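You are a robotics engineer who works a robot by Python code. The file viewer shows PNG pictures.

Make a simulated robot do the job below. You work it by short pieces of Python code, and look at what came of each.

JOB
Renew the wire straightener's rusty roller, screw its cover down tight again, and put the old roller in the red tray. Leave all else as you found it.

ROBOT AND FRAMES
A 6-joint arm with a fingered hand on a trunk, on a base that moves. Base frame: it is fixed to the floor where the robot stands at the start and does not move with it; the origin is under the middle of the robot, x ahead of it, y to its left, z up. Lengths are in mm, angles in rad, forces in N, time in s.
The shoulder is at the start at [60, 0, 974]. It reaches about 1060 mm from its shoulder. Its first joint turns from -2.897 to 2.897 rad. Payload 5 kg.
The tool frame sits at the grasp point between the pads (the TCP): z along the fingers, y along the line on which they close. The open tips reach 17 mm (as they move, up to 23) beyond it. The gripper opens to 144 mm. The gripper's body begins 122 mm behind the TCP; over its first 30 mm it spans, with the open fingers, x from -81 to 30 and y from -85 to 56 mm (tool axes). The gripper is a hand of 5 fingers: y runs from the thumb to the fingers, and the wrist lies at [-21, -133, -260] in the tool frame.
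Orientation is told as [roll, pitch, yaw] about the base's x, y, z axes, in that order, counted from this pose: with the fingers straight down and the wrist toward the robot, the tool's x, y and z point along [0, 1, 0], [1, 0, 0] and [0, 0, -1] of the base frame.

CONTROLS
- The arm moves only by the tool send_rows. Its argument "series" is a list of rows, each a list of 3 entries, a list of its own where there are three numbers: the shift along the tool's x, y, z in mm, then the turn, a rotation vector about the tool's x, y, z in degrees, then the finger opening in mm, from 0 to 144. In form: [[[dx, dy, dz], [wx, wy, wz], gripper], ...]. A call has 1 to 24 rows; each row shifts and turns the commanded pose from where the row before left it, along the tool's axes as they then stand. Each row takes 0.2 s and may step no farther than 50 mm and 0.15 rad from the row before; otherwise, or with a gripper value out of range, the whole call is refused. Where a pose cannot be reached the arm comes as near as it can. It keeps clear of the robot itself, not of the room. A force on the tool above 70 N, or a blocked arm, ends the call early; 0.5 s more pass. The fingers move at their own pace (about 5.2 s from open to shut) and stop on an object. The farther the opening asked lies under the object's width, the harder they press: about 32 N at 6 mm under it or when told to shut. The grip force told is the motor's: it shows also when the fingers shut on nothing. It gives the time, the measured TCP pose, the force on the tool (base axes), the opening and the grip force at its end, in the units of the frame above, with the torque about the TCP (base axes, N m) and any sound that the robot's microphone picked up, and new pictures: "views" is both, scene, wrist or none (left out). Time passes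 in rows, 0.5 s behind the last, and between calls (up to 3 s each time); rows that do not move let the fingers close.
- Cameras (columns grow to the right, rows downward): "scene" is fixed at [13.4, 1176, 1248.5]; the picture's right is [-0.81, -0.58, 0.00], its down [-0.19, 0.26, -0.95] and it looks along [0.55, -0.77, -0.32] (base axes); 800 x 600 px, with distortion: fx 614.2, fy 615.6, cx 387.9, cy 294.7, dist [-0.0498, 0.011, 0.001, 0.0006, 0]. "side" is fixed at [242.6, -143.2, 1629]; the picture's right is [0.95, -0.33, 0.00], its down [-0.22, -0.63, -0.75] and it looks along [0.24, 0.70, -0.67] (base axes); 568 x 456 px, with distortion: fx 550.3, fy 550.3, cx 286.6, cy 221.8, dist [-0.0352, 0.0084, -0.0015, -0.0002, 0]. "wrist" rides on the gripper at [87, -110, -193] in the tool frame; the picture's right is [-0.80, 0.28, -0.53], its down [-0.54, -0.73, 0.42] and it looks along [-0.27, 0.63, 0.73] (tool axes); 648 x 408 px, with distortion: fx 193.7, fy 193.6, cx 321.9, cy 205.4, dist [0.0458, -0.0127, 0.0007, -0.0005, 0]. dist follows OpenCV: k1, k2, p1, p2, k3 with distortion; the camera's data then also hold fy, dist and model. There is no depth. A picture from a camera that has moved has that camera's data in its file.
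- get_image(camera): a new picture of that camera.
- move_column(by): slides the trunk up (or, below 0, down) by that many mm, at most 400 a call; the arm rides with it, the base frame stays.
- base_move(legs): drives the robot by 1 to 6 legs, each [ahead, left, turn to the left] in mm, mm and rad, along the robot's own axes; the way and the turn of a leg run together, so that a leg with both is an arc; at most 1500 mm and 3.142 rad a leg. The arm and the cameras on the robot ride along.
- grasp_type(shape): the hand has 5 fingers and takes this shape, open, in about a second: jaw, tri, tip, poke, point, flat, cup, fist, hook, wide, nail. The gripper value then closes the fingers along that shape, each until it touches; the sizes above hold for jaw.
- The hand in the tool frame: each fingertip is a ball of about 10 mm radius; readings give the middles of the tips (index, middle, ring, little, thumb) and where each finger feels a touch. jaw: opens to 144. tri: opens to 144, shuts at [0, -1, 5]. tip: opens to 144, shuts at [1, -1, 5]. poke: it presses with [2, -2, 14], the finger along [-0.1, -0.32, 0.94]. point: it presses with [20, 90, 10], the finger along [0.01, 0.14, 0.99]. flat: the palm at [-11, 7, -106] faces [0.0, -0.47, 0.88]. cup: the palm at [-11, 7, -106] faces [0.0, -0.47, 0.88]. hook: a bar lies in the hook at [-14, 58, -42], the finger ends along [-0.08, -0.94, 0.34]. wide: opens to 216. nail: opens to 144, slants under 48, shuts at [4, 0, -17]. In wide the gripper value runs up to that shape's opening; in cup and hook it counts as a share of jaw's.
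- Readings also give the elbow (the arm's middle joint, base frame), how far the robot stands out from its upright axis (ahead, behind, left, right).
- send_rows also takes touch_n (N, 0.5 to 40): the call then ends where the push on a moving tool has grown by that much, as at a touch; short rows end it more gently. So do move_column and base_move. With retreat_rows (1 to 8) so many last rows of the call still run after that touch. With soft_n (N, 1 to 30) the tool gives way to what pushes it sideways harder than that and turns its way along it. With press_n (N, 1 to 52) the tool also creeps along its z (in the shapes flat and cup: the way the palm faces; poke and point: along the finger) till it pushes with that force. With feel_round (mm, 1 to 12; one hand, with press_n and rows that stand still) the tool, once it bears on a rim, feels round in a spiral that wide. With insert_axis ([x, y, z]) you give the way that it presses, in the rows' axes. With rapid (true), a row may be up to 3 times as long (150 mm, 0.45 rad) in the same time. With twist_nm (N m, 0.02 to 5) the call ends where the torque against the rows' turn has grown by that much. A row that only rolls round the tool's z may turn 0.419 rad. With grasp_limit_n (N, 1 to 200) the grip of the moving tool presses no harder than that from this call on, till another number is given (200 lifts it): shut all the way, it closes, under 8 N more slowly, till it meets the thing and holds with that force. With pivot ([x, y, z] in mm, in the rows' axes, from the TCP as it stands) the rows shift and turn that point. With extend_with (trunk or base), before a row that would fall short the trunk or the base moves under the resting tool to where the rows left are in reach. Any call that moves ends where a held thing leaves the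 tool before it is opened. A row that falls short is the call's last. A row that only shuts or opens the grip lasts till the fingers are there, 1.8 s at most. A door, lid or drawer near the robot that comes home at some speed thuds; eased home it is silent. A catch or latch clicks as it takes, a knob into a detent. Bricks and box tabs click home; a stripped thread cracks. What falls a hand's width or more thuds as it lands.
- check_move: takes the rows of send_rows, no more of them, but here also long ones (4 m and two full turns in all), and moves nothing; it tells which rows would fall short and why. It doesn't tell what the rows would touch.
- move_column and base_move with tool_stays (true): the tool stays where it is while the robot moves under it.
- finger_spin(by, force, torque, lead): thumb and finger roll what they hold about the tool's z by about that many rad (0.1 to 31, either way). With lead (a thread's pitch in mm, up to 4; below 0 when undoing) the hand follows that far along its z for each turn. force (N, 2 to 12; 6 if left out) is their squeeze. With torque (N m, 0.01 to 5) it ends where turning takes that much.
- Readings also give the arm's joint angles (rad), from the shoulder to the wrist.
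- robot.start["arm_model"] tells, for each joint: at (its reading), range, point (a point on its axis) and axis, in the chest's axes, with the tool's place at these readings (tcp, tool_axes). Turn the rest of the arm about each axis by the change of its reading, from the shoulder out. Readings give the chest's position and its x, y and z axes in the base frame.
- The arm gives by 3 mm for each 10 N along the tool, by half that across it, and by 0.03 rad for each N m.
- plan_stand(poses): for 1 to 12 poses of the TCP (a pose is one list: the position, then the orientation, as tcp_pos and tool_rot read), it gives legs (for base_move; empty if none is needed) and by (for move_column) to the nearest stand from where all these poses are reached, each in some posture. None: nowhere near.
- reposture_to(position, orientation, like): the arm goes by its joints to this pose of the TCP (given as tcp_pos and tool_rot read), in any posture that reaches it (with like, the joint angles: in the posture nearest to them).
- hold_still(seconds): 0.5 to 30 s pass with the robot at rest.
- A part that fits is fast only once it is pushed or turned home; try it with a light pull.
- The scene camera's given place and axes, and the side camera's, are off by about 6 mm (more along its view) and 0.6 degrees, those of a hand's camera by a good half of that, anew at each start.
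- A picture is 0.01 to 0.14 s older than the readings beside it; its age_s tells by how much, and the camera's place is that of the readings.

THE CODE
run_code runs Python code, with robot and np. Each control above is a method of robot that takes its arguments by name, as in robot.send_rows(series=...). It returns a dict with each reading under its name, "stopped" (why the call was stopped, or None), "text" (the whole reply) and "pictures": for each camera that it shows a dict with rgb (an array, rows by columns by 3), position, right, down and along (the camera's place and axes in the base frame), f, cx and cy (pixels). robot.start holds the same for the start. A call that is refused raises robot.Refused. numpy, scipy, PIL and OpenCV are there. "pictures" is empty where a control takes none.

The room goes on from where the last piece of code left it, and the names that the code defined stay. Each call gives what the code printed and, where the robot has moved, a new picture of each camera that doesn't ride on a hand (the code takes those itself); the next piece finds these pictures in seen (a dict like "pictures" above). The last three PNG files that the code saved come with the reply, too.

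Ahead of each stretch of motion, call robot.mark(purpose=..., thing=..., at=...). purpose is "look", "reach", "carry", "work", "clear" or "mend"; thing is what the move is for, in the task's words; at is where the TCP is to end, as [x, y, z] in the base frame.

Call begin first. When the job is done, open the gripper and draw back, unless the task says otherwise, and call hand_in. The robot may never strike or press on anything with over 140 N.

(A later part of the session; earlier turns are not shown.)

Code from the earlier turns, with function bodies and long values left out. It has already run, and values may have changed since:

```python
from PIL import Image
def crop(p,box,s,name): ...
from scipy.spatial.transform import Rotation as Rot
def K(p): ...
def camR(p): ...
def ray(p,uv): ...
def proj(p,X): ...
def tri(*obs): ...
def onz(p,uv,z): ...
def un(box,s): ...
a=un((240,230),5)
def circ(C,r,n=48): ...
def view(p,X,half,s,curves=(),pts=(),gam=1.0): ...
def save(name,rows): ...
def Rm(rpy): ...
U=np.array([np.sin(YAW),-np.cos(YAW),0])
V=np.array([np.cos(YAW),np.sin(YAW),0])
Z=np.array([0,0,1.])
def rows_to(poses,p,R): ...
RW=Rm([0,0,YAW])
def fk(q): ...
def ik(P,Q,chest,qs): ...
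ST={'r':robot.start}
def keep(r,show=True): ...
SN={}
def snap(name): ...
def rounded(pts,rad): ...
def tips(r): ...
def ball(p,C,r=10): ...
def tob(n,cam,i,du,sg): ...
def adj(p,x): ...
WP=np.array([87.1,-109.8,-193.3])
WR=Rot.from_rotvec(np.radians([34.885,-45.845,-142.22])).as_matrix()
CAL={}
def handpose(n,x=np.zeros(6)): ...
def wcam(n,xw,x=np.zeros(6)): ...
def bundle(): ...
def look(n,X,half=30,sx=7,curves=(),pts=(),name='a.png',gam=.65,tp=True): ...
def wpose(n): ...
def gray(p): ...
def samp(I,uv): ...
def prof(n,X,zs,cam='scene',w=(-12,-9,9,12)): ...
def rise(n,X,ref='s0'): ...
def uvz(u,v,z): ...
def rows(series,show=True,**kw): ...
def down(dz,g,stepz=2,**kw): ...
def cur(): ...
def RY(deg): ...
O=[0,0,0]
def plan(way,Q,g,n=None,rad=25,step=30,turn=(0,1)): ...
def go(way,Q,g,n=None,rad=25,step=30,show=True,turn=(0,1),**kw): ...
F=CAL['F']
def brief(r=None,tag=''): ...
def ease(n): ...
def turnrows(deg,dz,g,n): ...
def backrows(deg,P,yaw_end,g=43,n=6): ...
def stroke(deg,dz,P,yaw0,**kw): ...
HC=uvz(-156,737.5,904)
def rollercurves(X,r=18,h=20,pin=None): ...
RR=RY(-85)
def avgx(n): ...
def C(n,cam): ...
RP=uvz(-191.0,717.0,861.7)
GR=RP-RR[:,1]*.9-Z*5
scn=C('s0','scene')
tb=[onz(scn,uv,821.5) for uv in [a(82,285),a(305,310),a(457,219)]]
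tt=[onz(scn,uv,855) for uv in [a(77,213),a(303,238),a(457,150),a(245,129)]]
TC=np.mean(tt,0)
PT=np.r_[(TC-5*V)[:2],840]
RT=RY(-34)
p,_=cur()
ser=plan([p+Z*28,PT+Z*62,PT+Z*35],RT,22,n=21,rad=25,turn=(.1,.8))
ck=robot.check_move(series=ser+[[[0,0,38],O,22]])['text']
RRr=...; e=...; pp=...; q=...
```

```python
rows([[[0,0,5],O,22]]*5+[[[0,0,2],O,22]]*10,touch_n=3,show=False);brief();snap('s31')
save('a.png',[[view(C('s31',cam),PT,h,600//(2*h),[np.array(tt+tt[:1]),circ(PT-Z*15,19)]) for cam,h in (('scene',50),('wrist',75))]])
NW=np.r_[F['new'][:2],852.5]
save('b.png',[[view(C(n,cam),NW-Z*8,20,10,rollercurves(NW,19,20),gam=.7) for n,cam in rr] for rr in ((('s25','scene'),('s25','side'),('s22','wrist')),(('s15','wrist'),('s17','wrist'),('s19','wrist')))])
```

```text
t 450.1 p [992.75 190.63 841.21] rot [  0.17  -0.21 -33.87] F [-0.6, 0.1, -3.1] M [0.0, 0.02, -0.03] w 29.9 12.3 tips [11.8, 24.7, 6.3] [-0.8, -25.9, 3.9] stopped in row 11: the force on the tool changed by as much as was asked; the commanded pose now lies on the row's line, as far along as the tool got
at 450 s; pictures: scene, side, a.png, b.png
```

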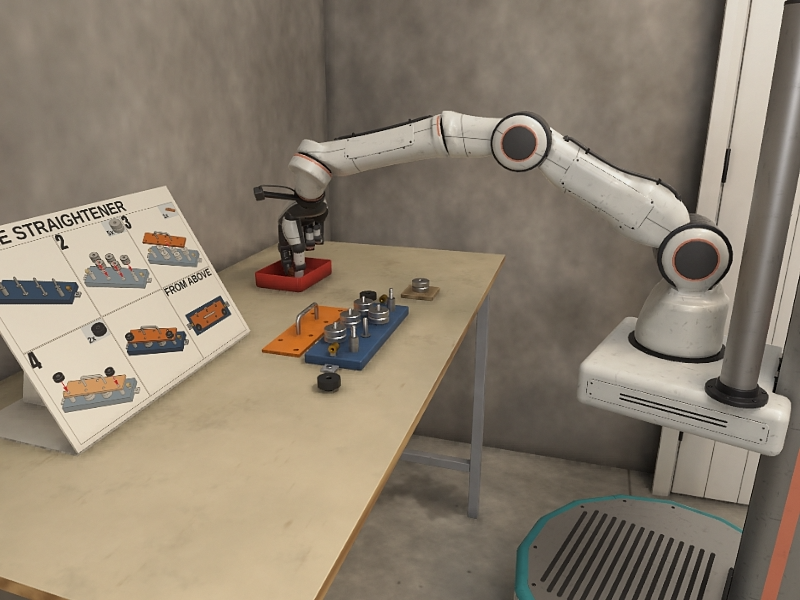

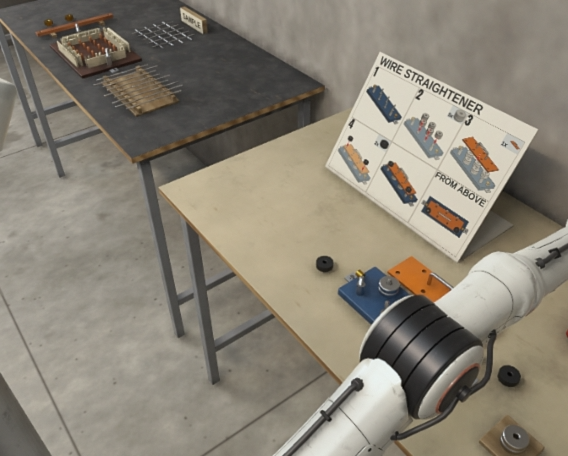

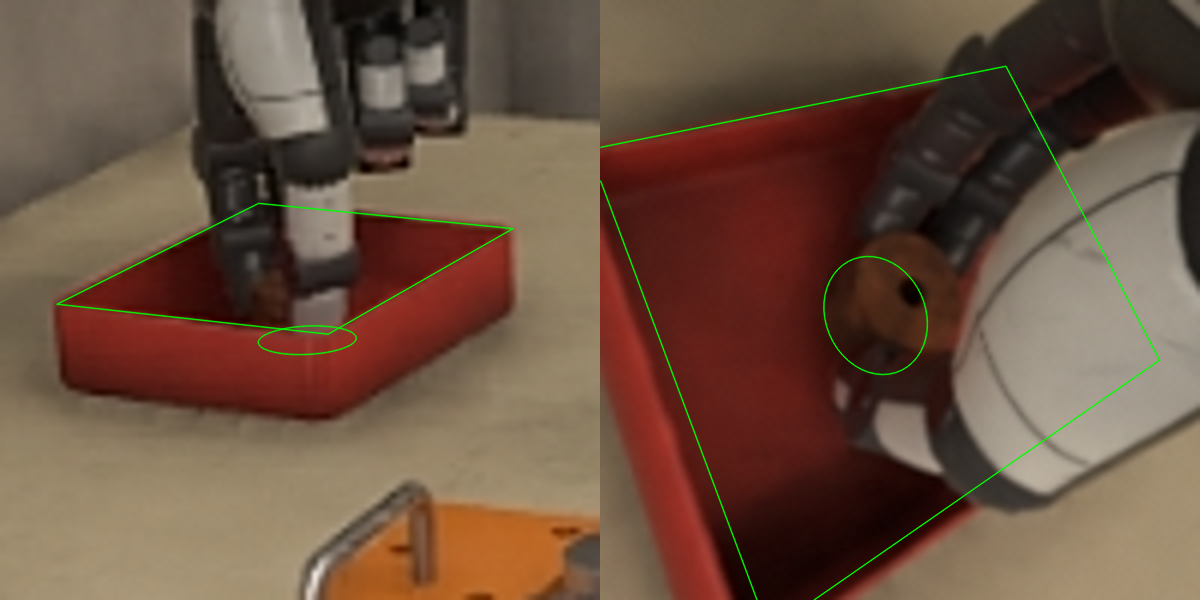

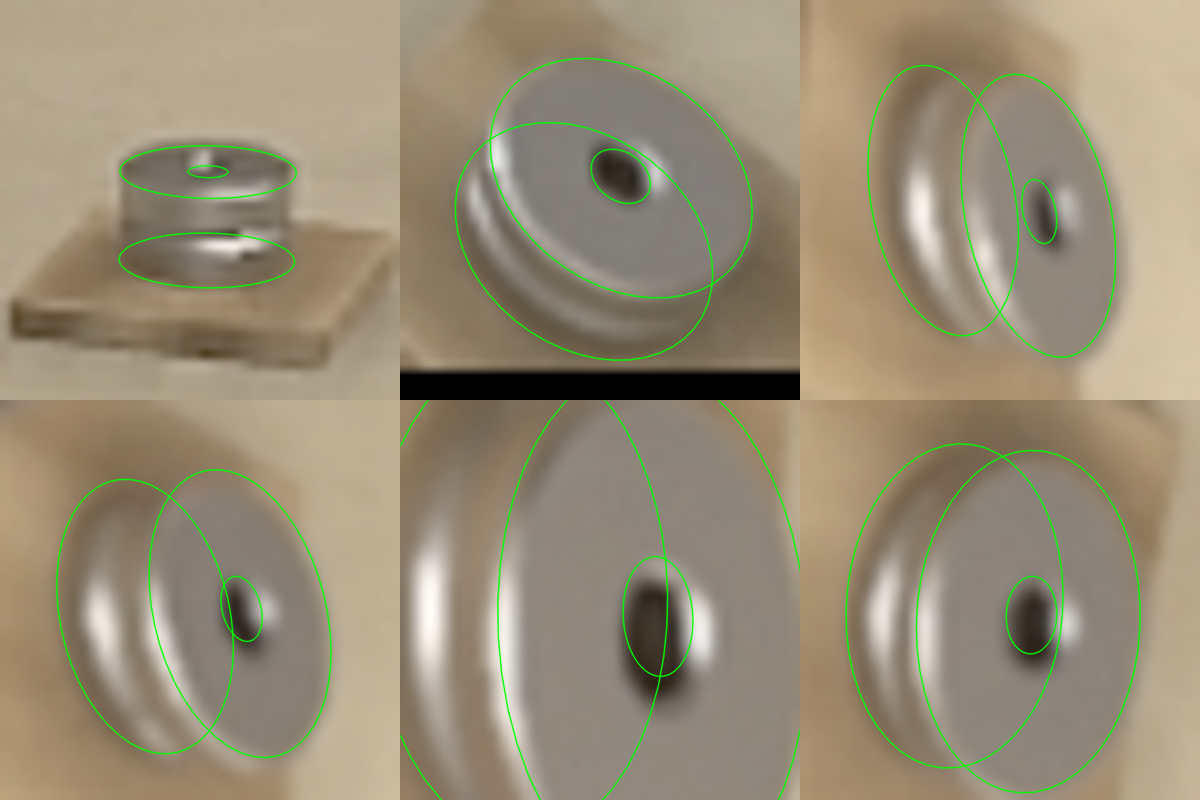

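```python
p,_=cur()
robot.mark(purpose='clear',thing="rusty roller",at=p.tolist())
rows([[O,O,41]],show=False);brief();snap('s32')
NW=uvz(104.0,698.3,853.2);RN=RY(-60);GN=NW-RN[:,1]*.5-Z*5.2
robot.mark(purpose='reach',thing="new roller",at=GN.tolist())
p,_=cur()
ser=plan([p+Z*62,np.r_[GN[:2],905],GN+Z*30],RN,lambda x:41 if x<.2 else 46,n=20,rad=22,turn=(.25,.95))
ck=robot.check_move(series=ser+[[[0,0,30],O,46]])['text'];print(ck)
if ck.startswith('every'):
    rows(ser,show=False);brief();snap('s33')
    look('s33',NW,25,10,rollercurves(NW,19,20))
    save('b.png',[[view(C(n,cam),PT,h,500//(2*h),[np.array(tt+tt[:1])]) for n,cam,h in (('s33','scene',50),('s32','wrist',50),('s33','wrist',50))]])
```

```text
t 451.2 p [993.72 190.3  841.9 ] rot [  0.18  -0.24 -33.87] F [0.12, 0.07, -0.44] M [-0.01, 0.02, 0.01] w 41.5 0.1 tips [12.2, 30.1, 6.5] [-1.8, -31.2, 2.3] 
every row is in reach
fingertips at the last pose, as now bent (base frame): [[722.0, 92.0, 842.0], [701.0, 79.0, 842.0], [663.0, 100.0, 941.0], [647.0, 93.0, 948.0], [679.0, 138.0, 845.0]]
 t 455.6 p [696.06 111.72 878.41] rot [ -0.07   0.03 -60.05] F [-0.3, 0.1, -0.3] M [0.02, 0.02, 0.01] w 45.1 0.1 tips [12.2, 33.2, 6.3] [0.4, -34.0, 3.9]
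at 456 s; pictures: scene, side, a.png, b.png
```

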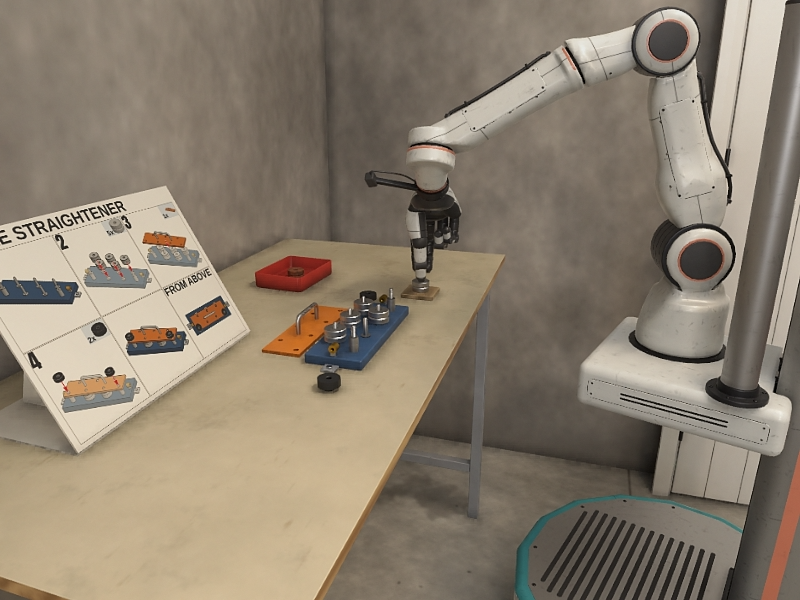

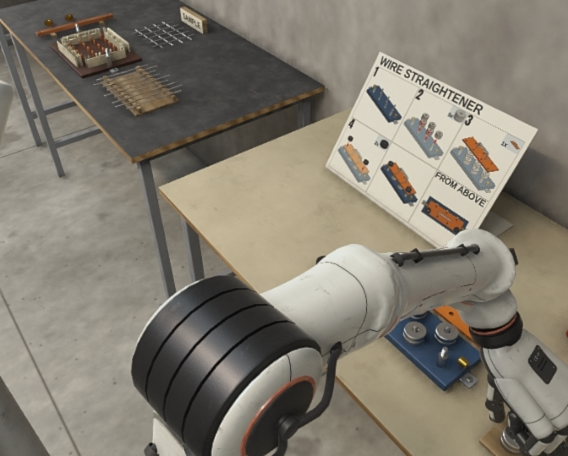

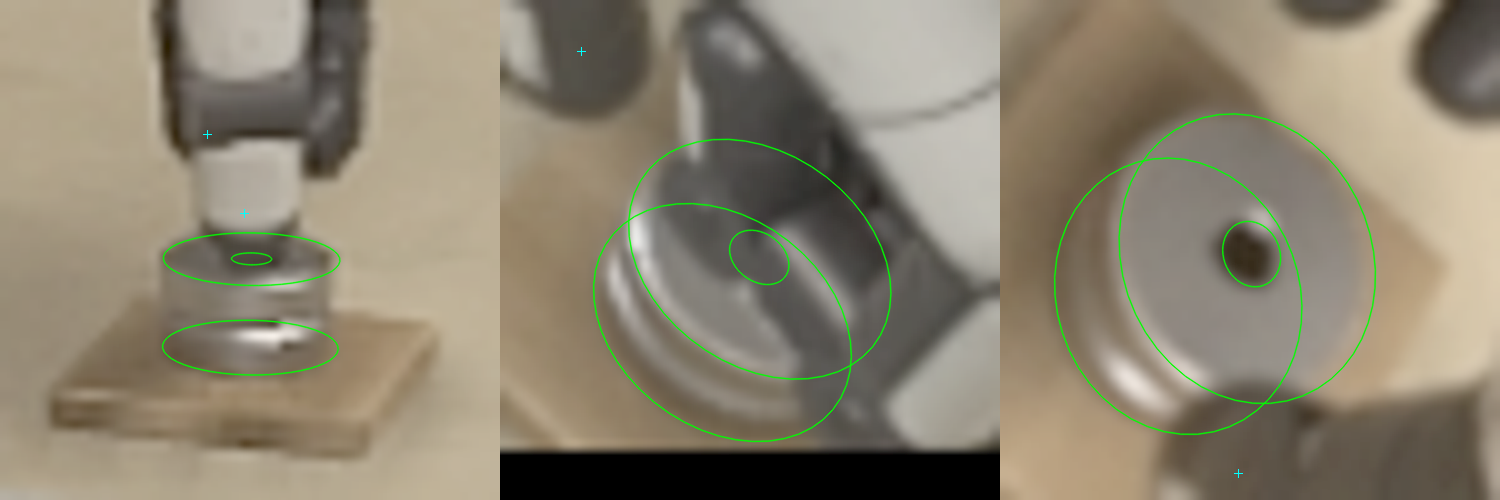

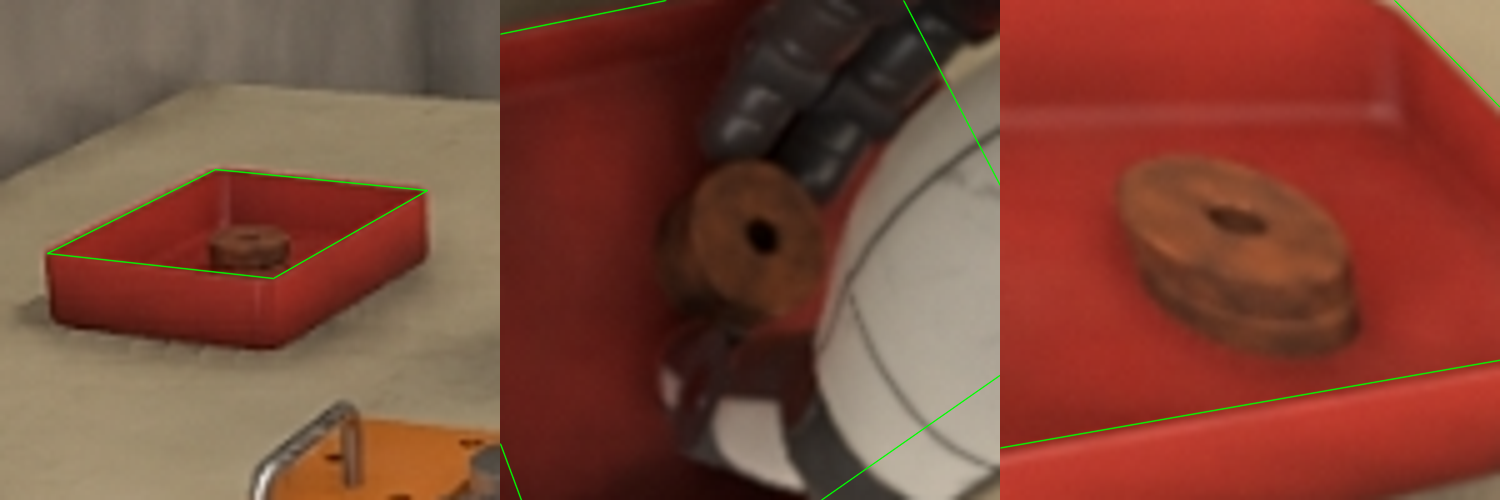

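```python
NW=NW+RN[:,0]*.8;GN=NW-RN[:,1]*.5-Z*5.6
go([GN+Z*18,GN],RN,44,n=5,rad=8,touch_n=4,show=False);brief();snap('s34')
if not ST['r']['stopped']:
    rows([[O,O,22]]*3,grasp_limit_n=12,show=False);brief();print(ST['r']['fingertips'],ST['r'].get('touch'))
snap('s35')
def wcrop(n,box,s,gam=.7): return (255*(np.array(Image.fromarray(SN[n]['wrist']['rgb']).crop(box).resize(((box[2]-box[0])*s,(box[3]-box[1])*s),Image.BICUBIC))/255.)**gam).astype(np.uint8)
def toolview(n,curves,half=28,s=9,X=(0,0,5)):
    p=C(n,'wrist');P,R=handpose(n,CAL['xp'][n] if n in CAL['xp'] else avgx(n))
    return view(p,P+R@np.array(X),half,s,[P+np.array(cu)@R.T for cu in curves],gam=.7)
rc=[circ([0,0.3,-5.2],18.6),circ([0,.3,14.5],18.6),circ([0,.3,-5.2],4.6)]
save('a.png',[[toolview(n,rc) for n in ('s28','s29','s35')]])
```

```text
t 457.3 p [696.75 113.04 848.53] rot [ -0.07   0.07 -60.01] F [-0.8, 0.9, -0.2] M [0.02, -0.01, 0.0] w 43.9 0.0 tips [12.0, 31.8, 6.2] [-0.5, -32.7, 3.5] 
 t 459.0 p [696.58 113.06 848.49] rot [ -0.07   0.09 -60.01] F [0.01, -0.05, 0.19] M [-0.03, 0.03, 0.0] w 30.9 12.0 tips [12.7, 24.9, 4.6] [0.0, -25.6, 4.0] 
[[12.7, 24.9, 4.6], [-12.4, 25.0, 5.4], [-34.9, -8.8, -90.1], [-51.3, -9.4, -97.6], [0.0, -25.6, 4.0]] [[7.3, 17.8, 5.7], [-8.4, 18.0, 4.4], None, None, [1.0, -17.3, 4.0]]
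at 459 s; pictures: scene, side, a.png
```

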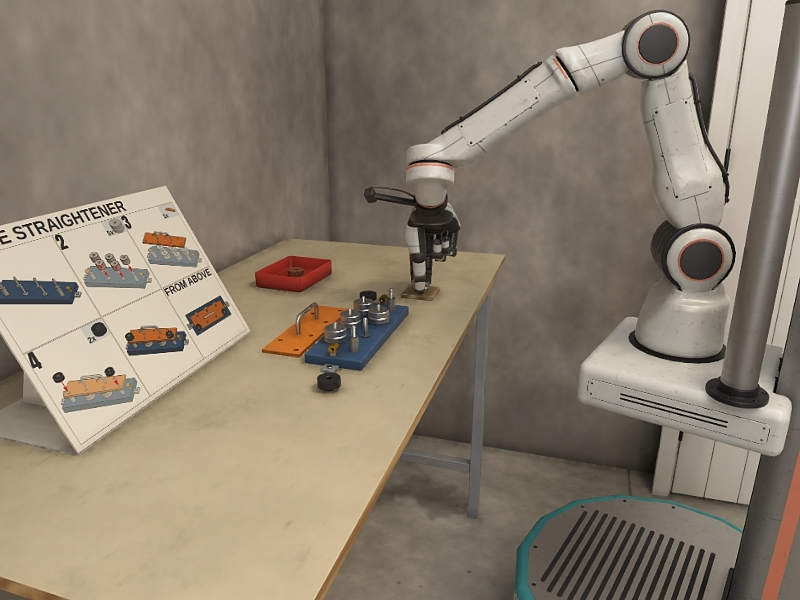

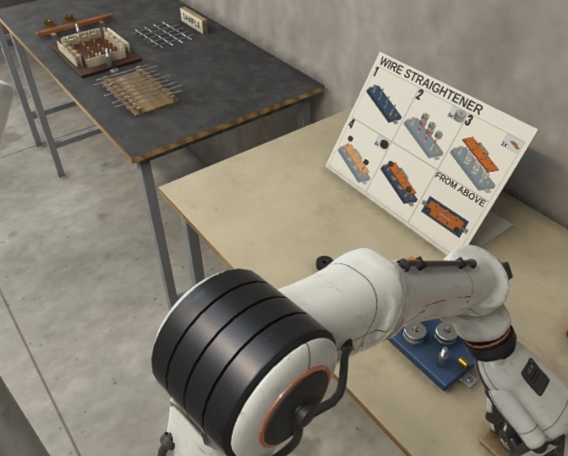

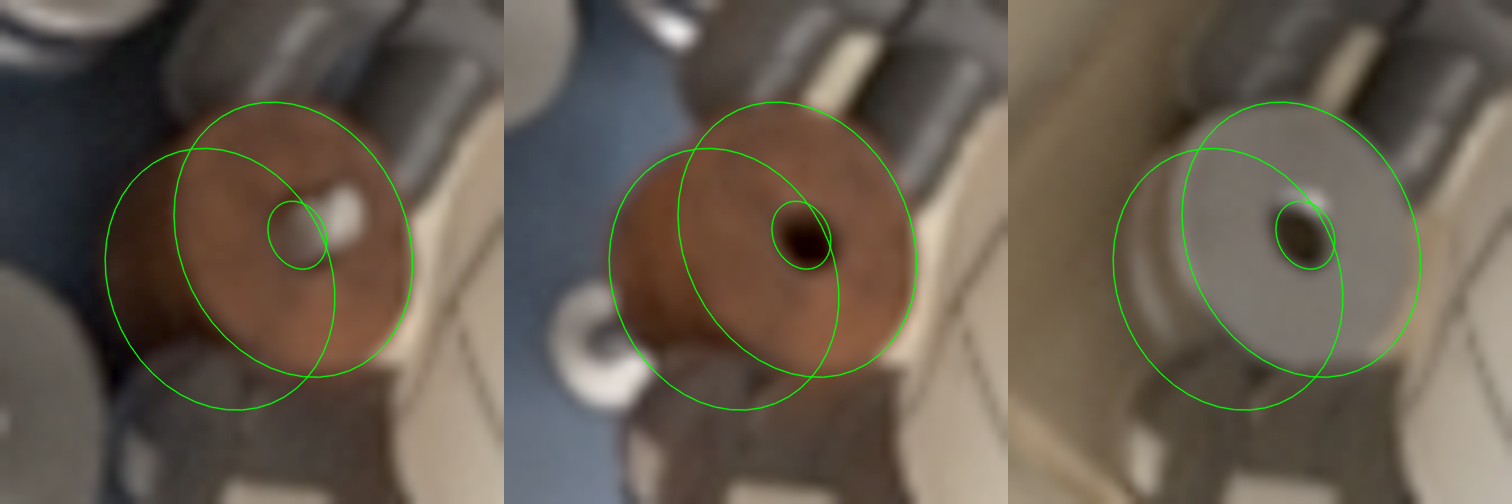

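```python
PIN=np.array([625.7,399.8,856.4])
robot.mark(purpose='carry',thing="new roller",at=PIN.tolist())
p,_=cur()
go([np.r_[p[:2],925],np.r_[PIN[:2],925],np.r_[PIN[:2],894.4]],RR,22,n=19,rad=22,turn=(.15,.9),show=False);brief();snap('s36')
save('a.png',[[toolview(n,rc,42,6) for n in ('s29','s36')],[view(C(n,'scene'),RP+Z*15,21,12,[circ(RP+Z*10,3),np.array([RP-Z*25,RP+Z*45])],gam=.7) for n in ('s29','s36')]])
```

```text
t 463.2 p [625.4  399.6  893.07] rot [ -0.23  -0.27 -84.99] F [1.3, -0.2, -1.7] M [-0.02, 0.01, 0.0] w 31.0 12.4 tips [12.7, 24.9, 4.6] [0.0, -25.6, 4.0]
at 463 s; pictures: scene, side, a.png
```

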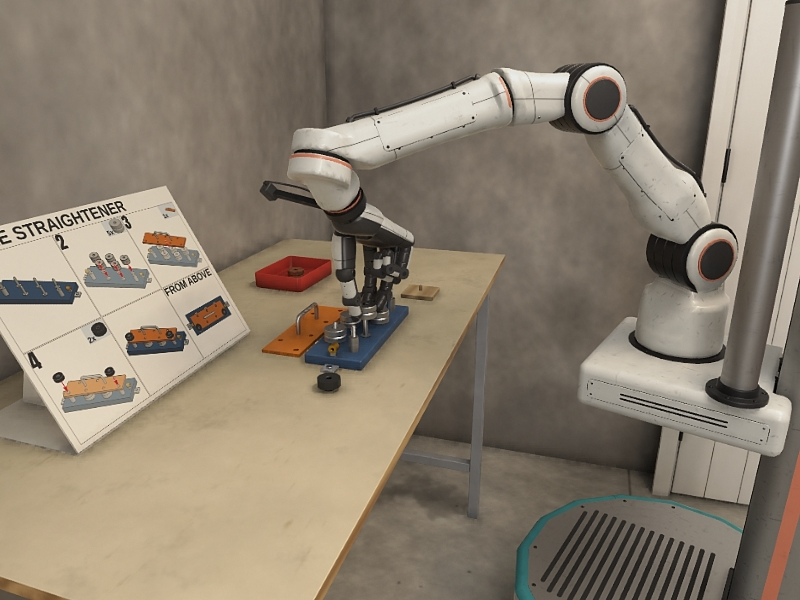

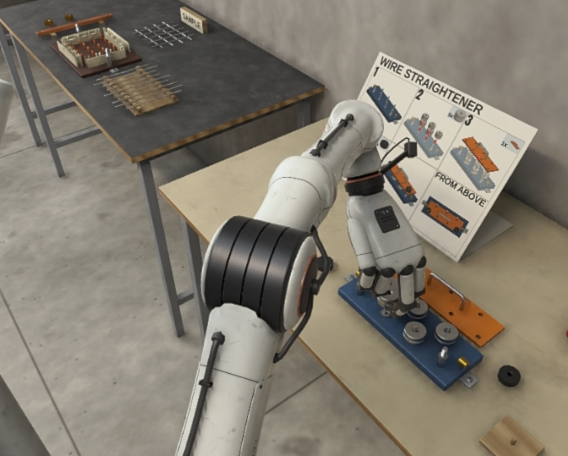

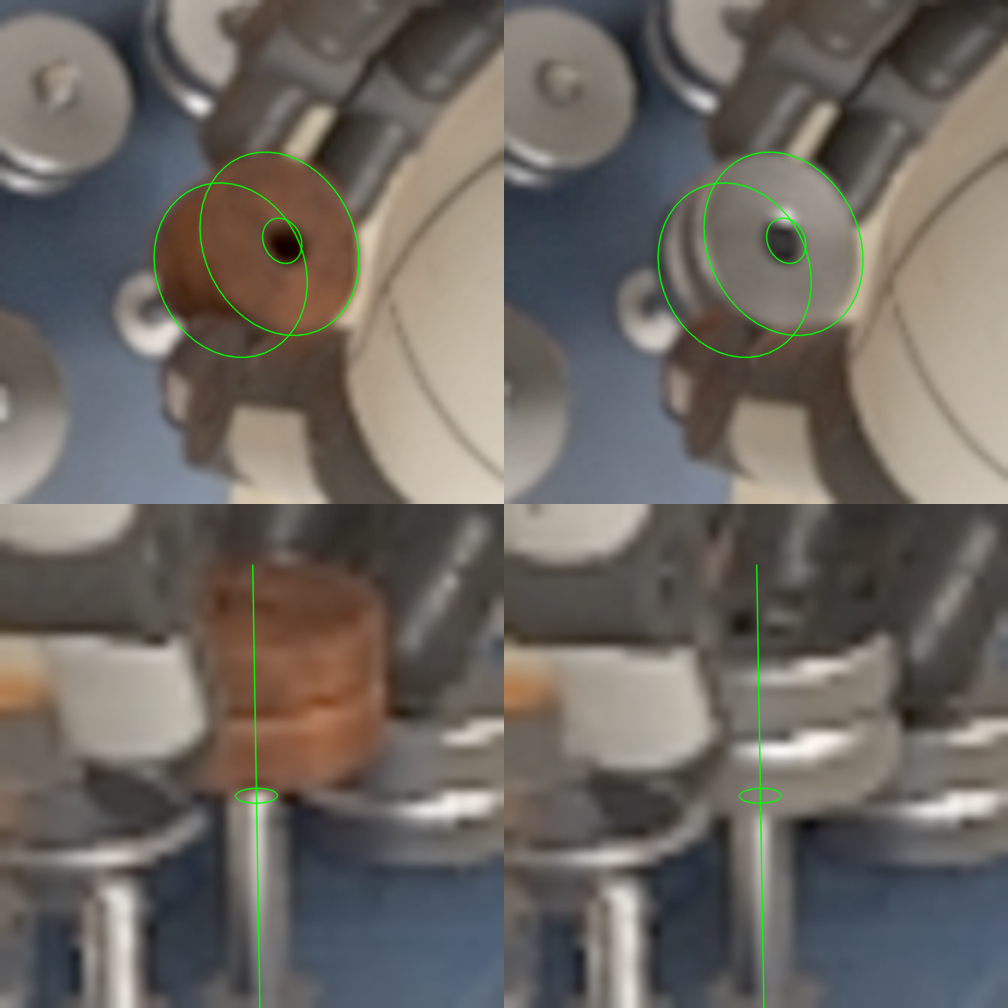

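```python
p,R=cur();dv=lambda v:(R.T@np.array(v,float)).tolist()
rows([[dv([.3,.3,-2]),O,22]]+[[dv([0,0,-2]),O,22]]*5+[[dv([0,0,-4]),O,22]]*5+[[dv([0,0,-1.5]),O,22]]*7,touch_n=4,show=False);brief();snap('s37')
save('a.png',[[toolview(n,rc,42,6) for n in ('s28','s37')],[view(C(n,'scene'),RP,21,12,[circ(RP+Z*10,3),circ(RP-Z*20,19)],gam=.7) for n in ('s28','s37')]])
```

```text
t 466.9 p [626.1  399.83 858.82] rot [ -0.23  -0.22 -84.89] F [0.1, -1.5, 1.2] M [-0.03, -0.03, -0.01] w 32.2 11.6 tips [12.7, 24.9, 4.6] [1.0, -24.4, 2.2] stopped in row 16: the force on the tool changed by as much as was asked; the commanded pose now lies on the row's line, as far along as the tool got
at 467 s; pictures: scene, side, a.png
```

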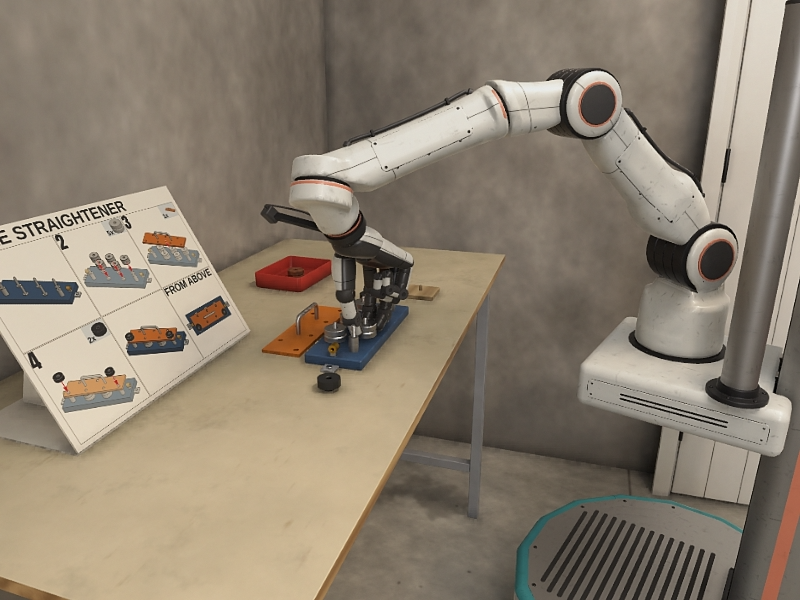

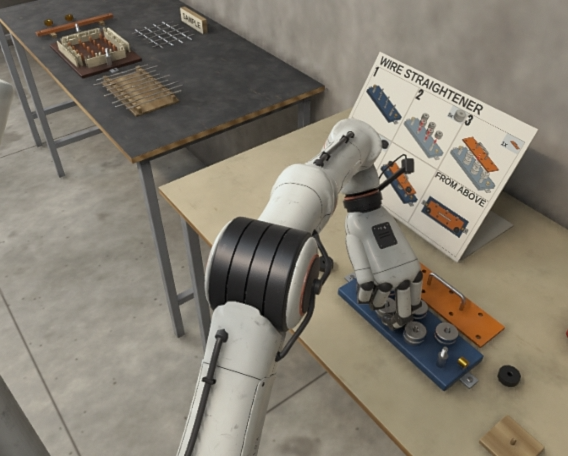

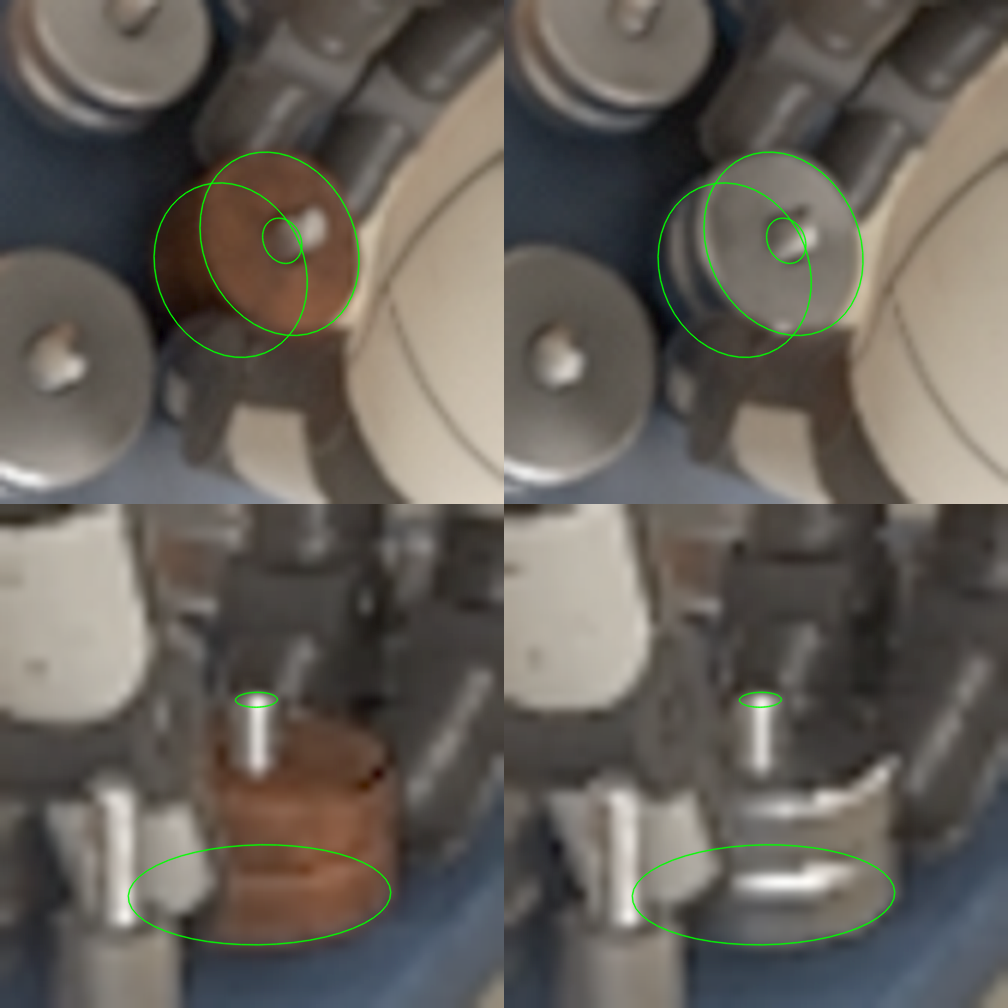

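```python
p,_=cur()
robot.mark(purpose='clear',thing="new roller",at=p.tolist())
rows([[O,O,40]],show=False);brief()
GC2=np.array([758.6,405.0,864.4])
robot.mark(purpose='reach',thing="wire straightener's cover",at=GC2.tolist())
p,_=cur()
ser=plan([np.r_[p[:2],926],np.r_[GC2[:2],920],GC2+Z*20],RW,lambda x:40 if x<.3 else 30,n=24,rad=20,turn=(.27,.96))
print(max(np.linalg.norm(r[1]) for r in ser));ck=robot.check_move(series=ser)['text'];print(ck)
if ck.startswith('every'):
    rows(ser,show=False);brief();snap('s38')
    go([GC2],RW,26,n=3,show=False);brief();snap('s39')
    save('a.png',[[wcrop(n,(170,130,410,408),3,1) for n in ('s25','s39')]])
```

```text
t 468.2 p [624.9  399.94 857.68] rot [ -0.21  -0.18 -84.83] F [0.0, -0.16, 0.2] M [-0.02, -0.01, -0.03] w 41.3 0.0 tips [12.5, 29.5, 5.2] [-0.5, -30.7, 4.3] 
7.587063217699362
every row is in reach
fingertips at the last pose, as now bent (base frame): [[784.0, 427.0, 880.0], [792.0, 403.0, 880.0], [762.0, 368.0, 971.0], [764.0, 352.0, 977.0], [731.0, 396.0, 881.0]]
 t 473.5 p [760.41 405.28 885.2 ] rot [ 0.09 -0.25 17.69] F [0.2, -0.6, 0.2] M [0.04, -0.03, -0.01] w 29.4 0.1 tips [11.3, 23.6, 4.9] [0.3, -25.9, 4.0] 
 t 474.6 p [757.78 405.31 865.06] rot [ 0.09 -0.36 17.69] F [0.8, 0.1, -0.3] M [-0.01, 0.02, -0.03] w 24.4 0.1 tips [11.2, 23.0, 6.1] [-0.2, -23.1, 4.0]
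at 475 s; pictures: scene, side, a.png
```

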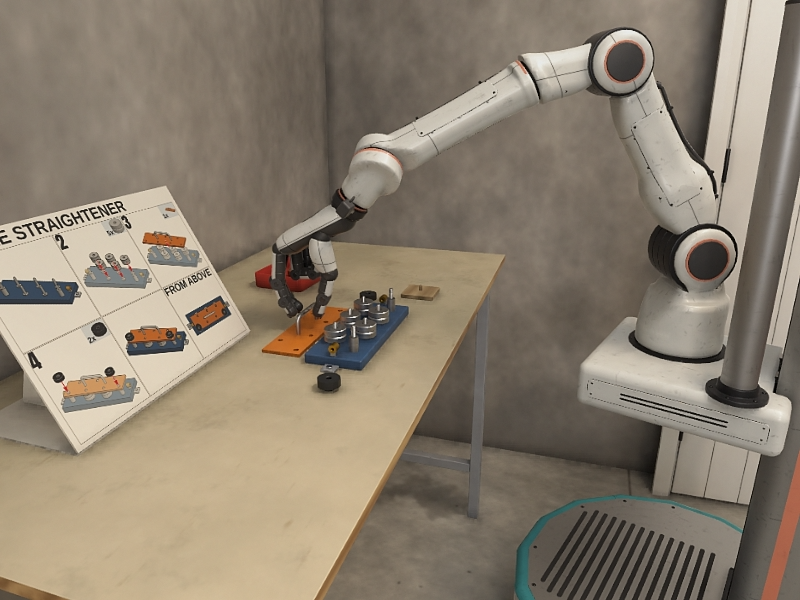

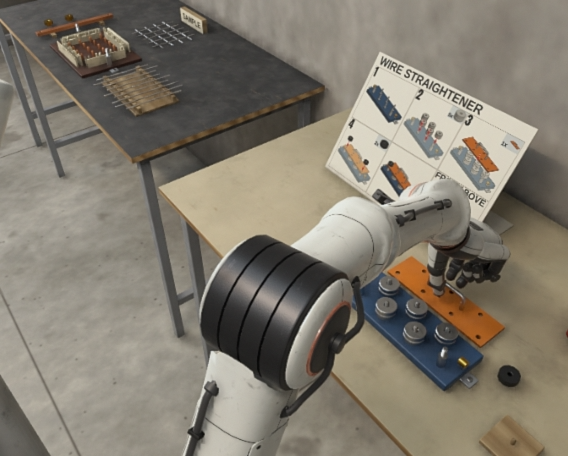

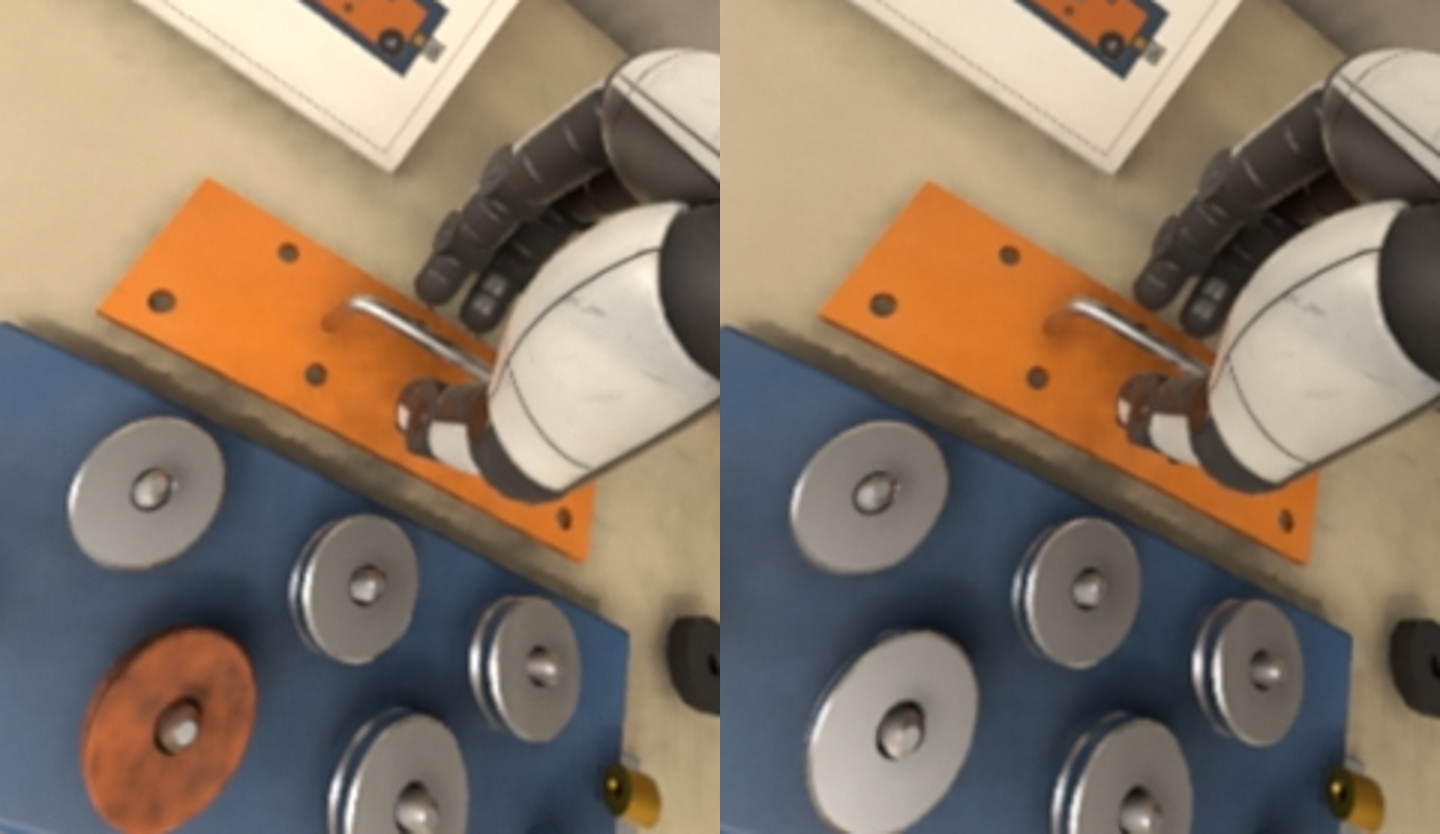

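```python
rows([[O,O,0]]*2,grasp_limit_n=24,show=False);brief();print(ST['r']['fingertips'],ST['r'].get('touch'))
CH=np.array([656.4,372.5,907.6])
robot.mark(purpose='carry',thing="wire straightener's cover",at=CH.tolist())
if ST['r']['grip_force']>15:
    p,_=cur()
    go([np.r_[p[:2],948],np.r_[CH[:2],948],np.r_[CH[:2],935]],RW,0,n=17,rad=25,show=False);brief();snap('s40')
    save('a.png',[[view(C(n,'scene'),HC-Z*15,50,7) for n in ('s22','s40')]])
    save('b.png',[[view(C(n,'side'),HC-Z*15,70,5) for n in ('s22','s40')]])
    save('c.png',[[wcrop(n,(170,130,410,370),3,1) for n in ('s22','s40')]])
```

```text
t 476.5 p [758.35 405.8  864.67] rot [ 0.05 -0.22 17.43] F [0.29, -0.14, -0.02] M [-0.02, -0.02, -0.06] w 0.4 23.7 tips [12.8, 9.3, 6.9] [-0.3, -12.4, 3.9] 
[[12.8, 9.3, 6.9], [-12.0, 9.9, 5.5], [-34.4, -10.2, -88.8], [-51.7, -8.9, -96.4], [-0.3, -12.4, 3.9]] [[13.2, 2.1, 5.0], [-12.5, 3.4, 5.3], None, None, [1.9, -4.7, 4.2]]
 t 480.4 p [657.12 371.26 935.22] rot [-0.23  0.36 17.85] F [-0.6, -0.9, -7.0] M [0.01, 0.01, -0.01] w 0.2 23.8 tips [12.8, 9.3, 6.9] [-0.8, -13.6, 4.4]
at 480 s; pictures: scene, side, a.png, b.png, c.png
```

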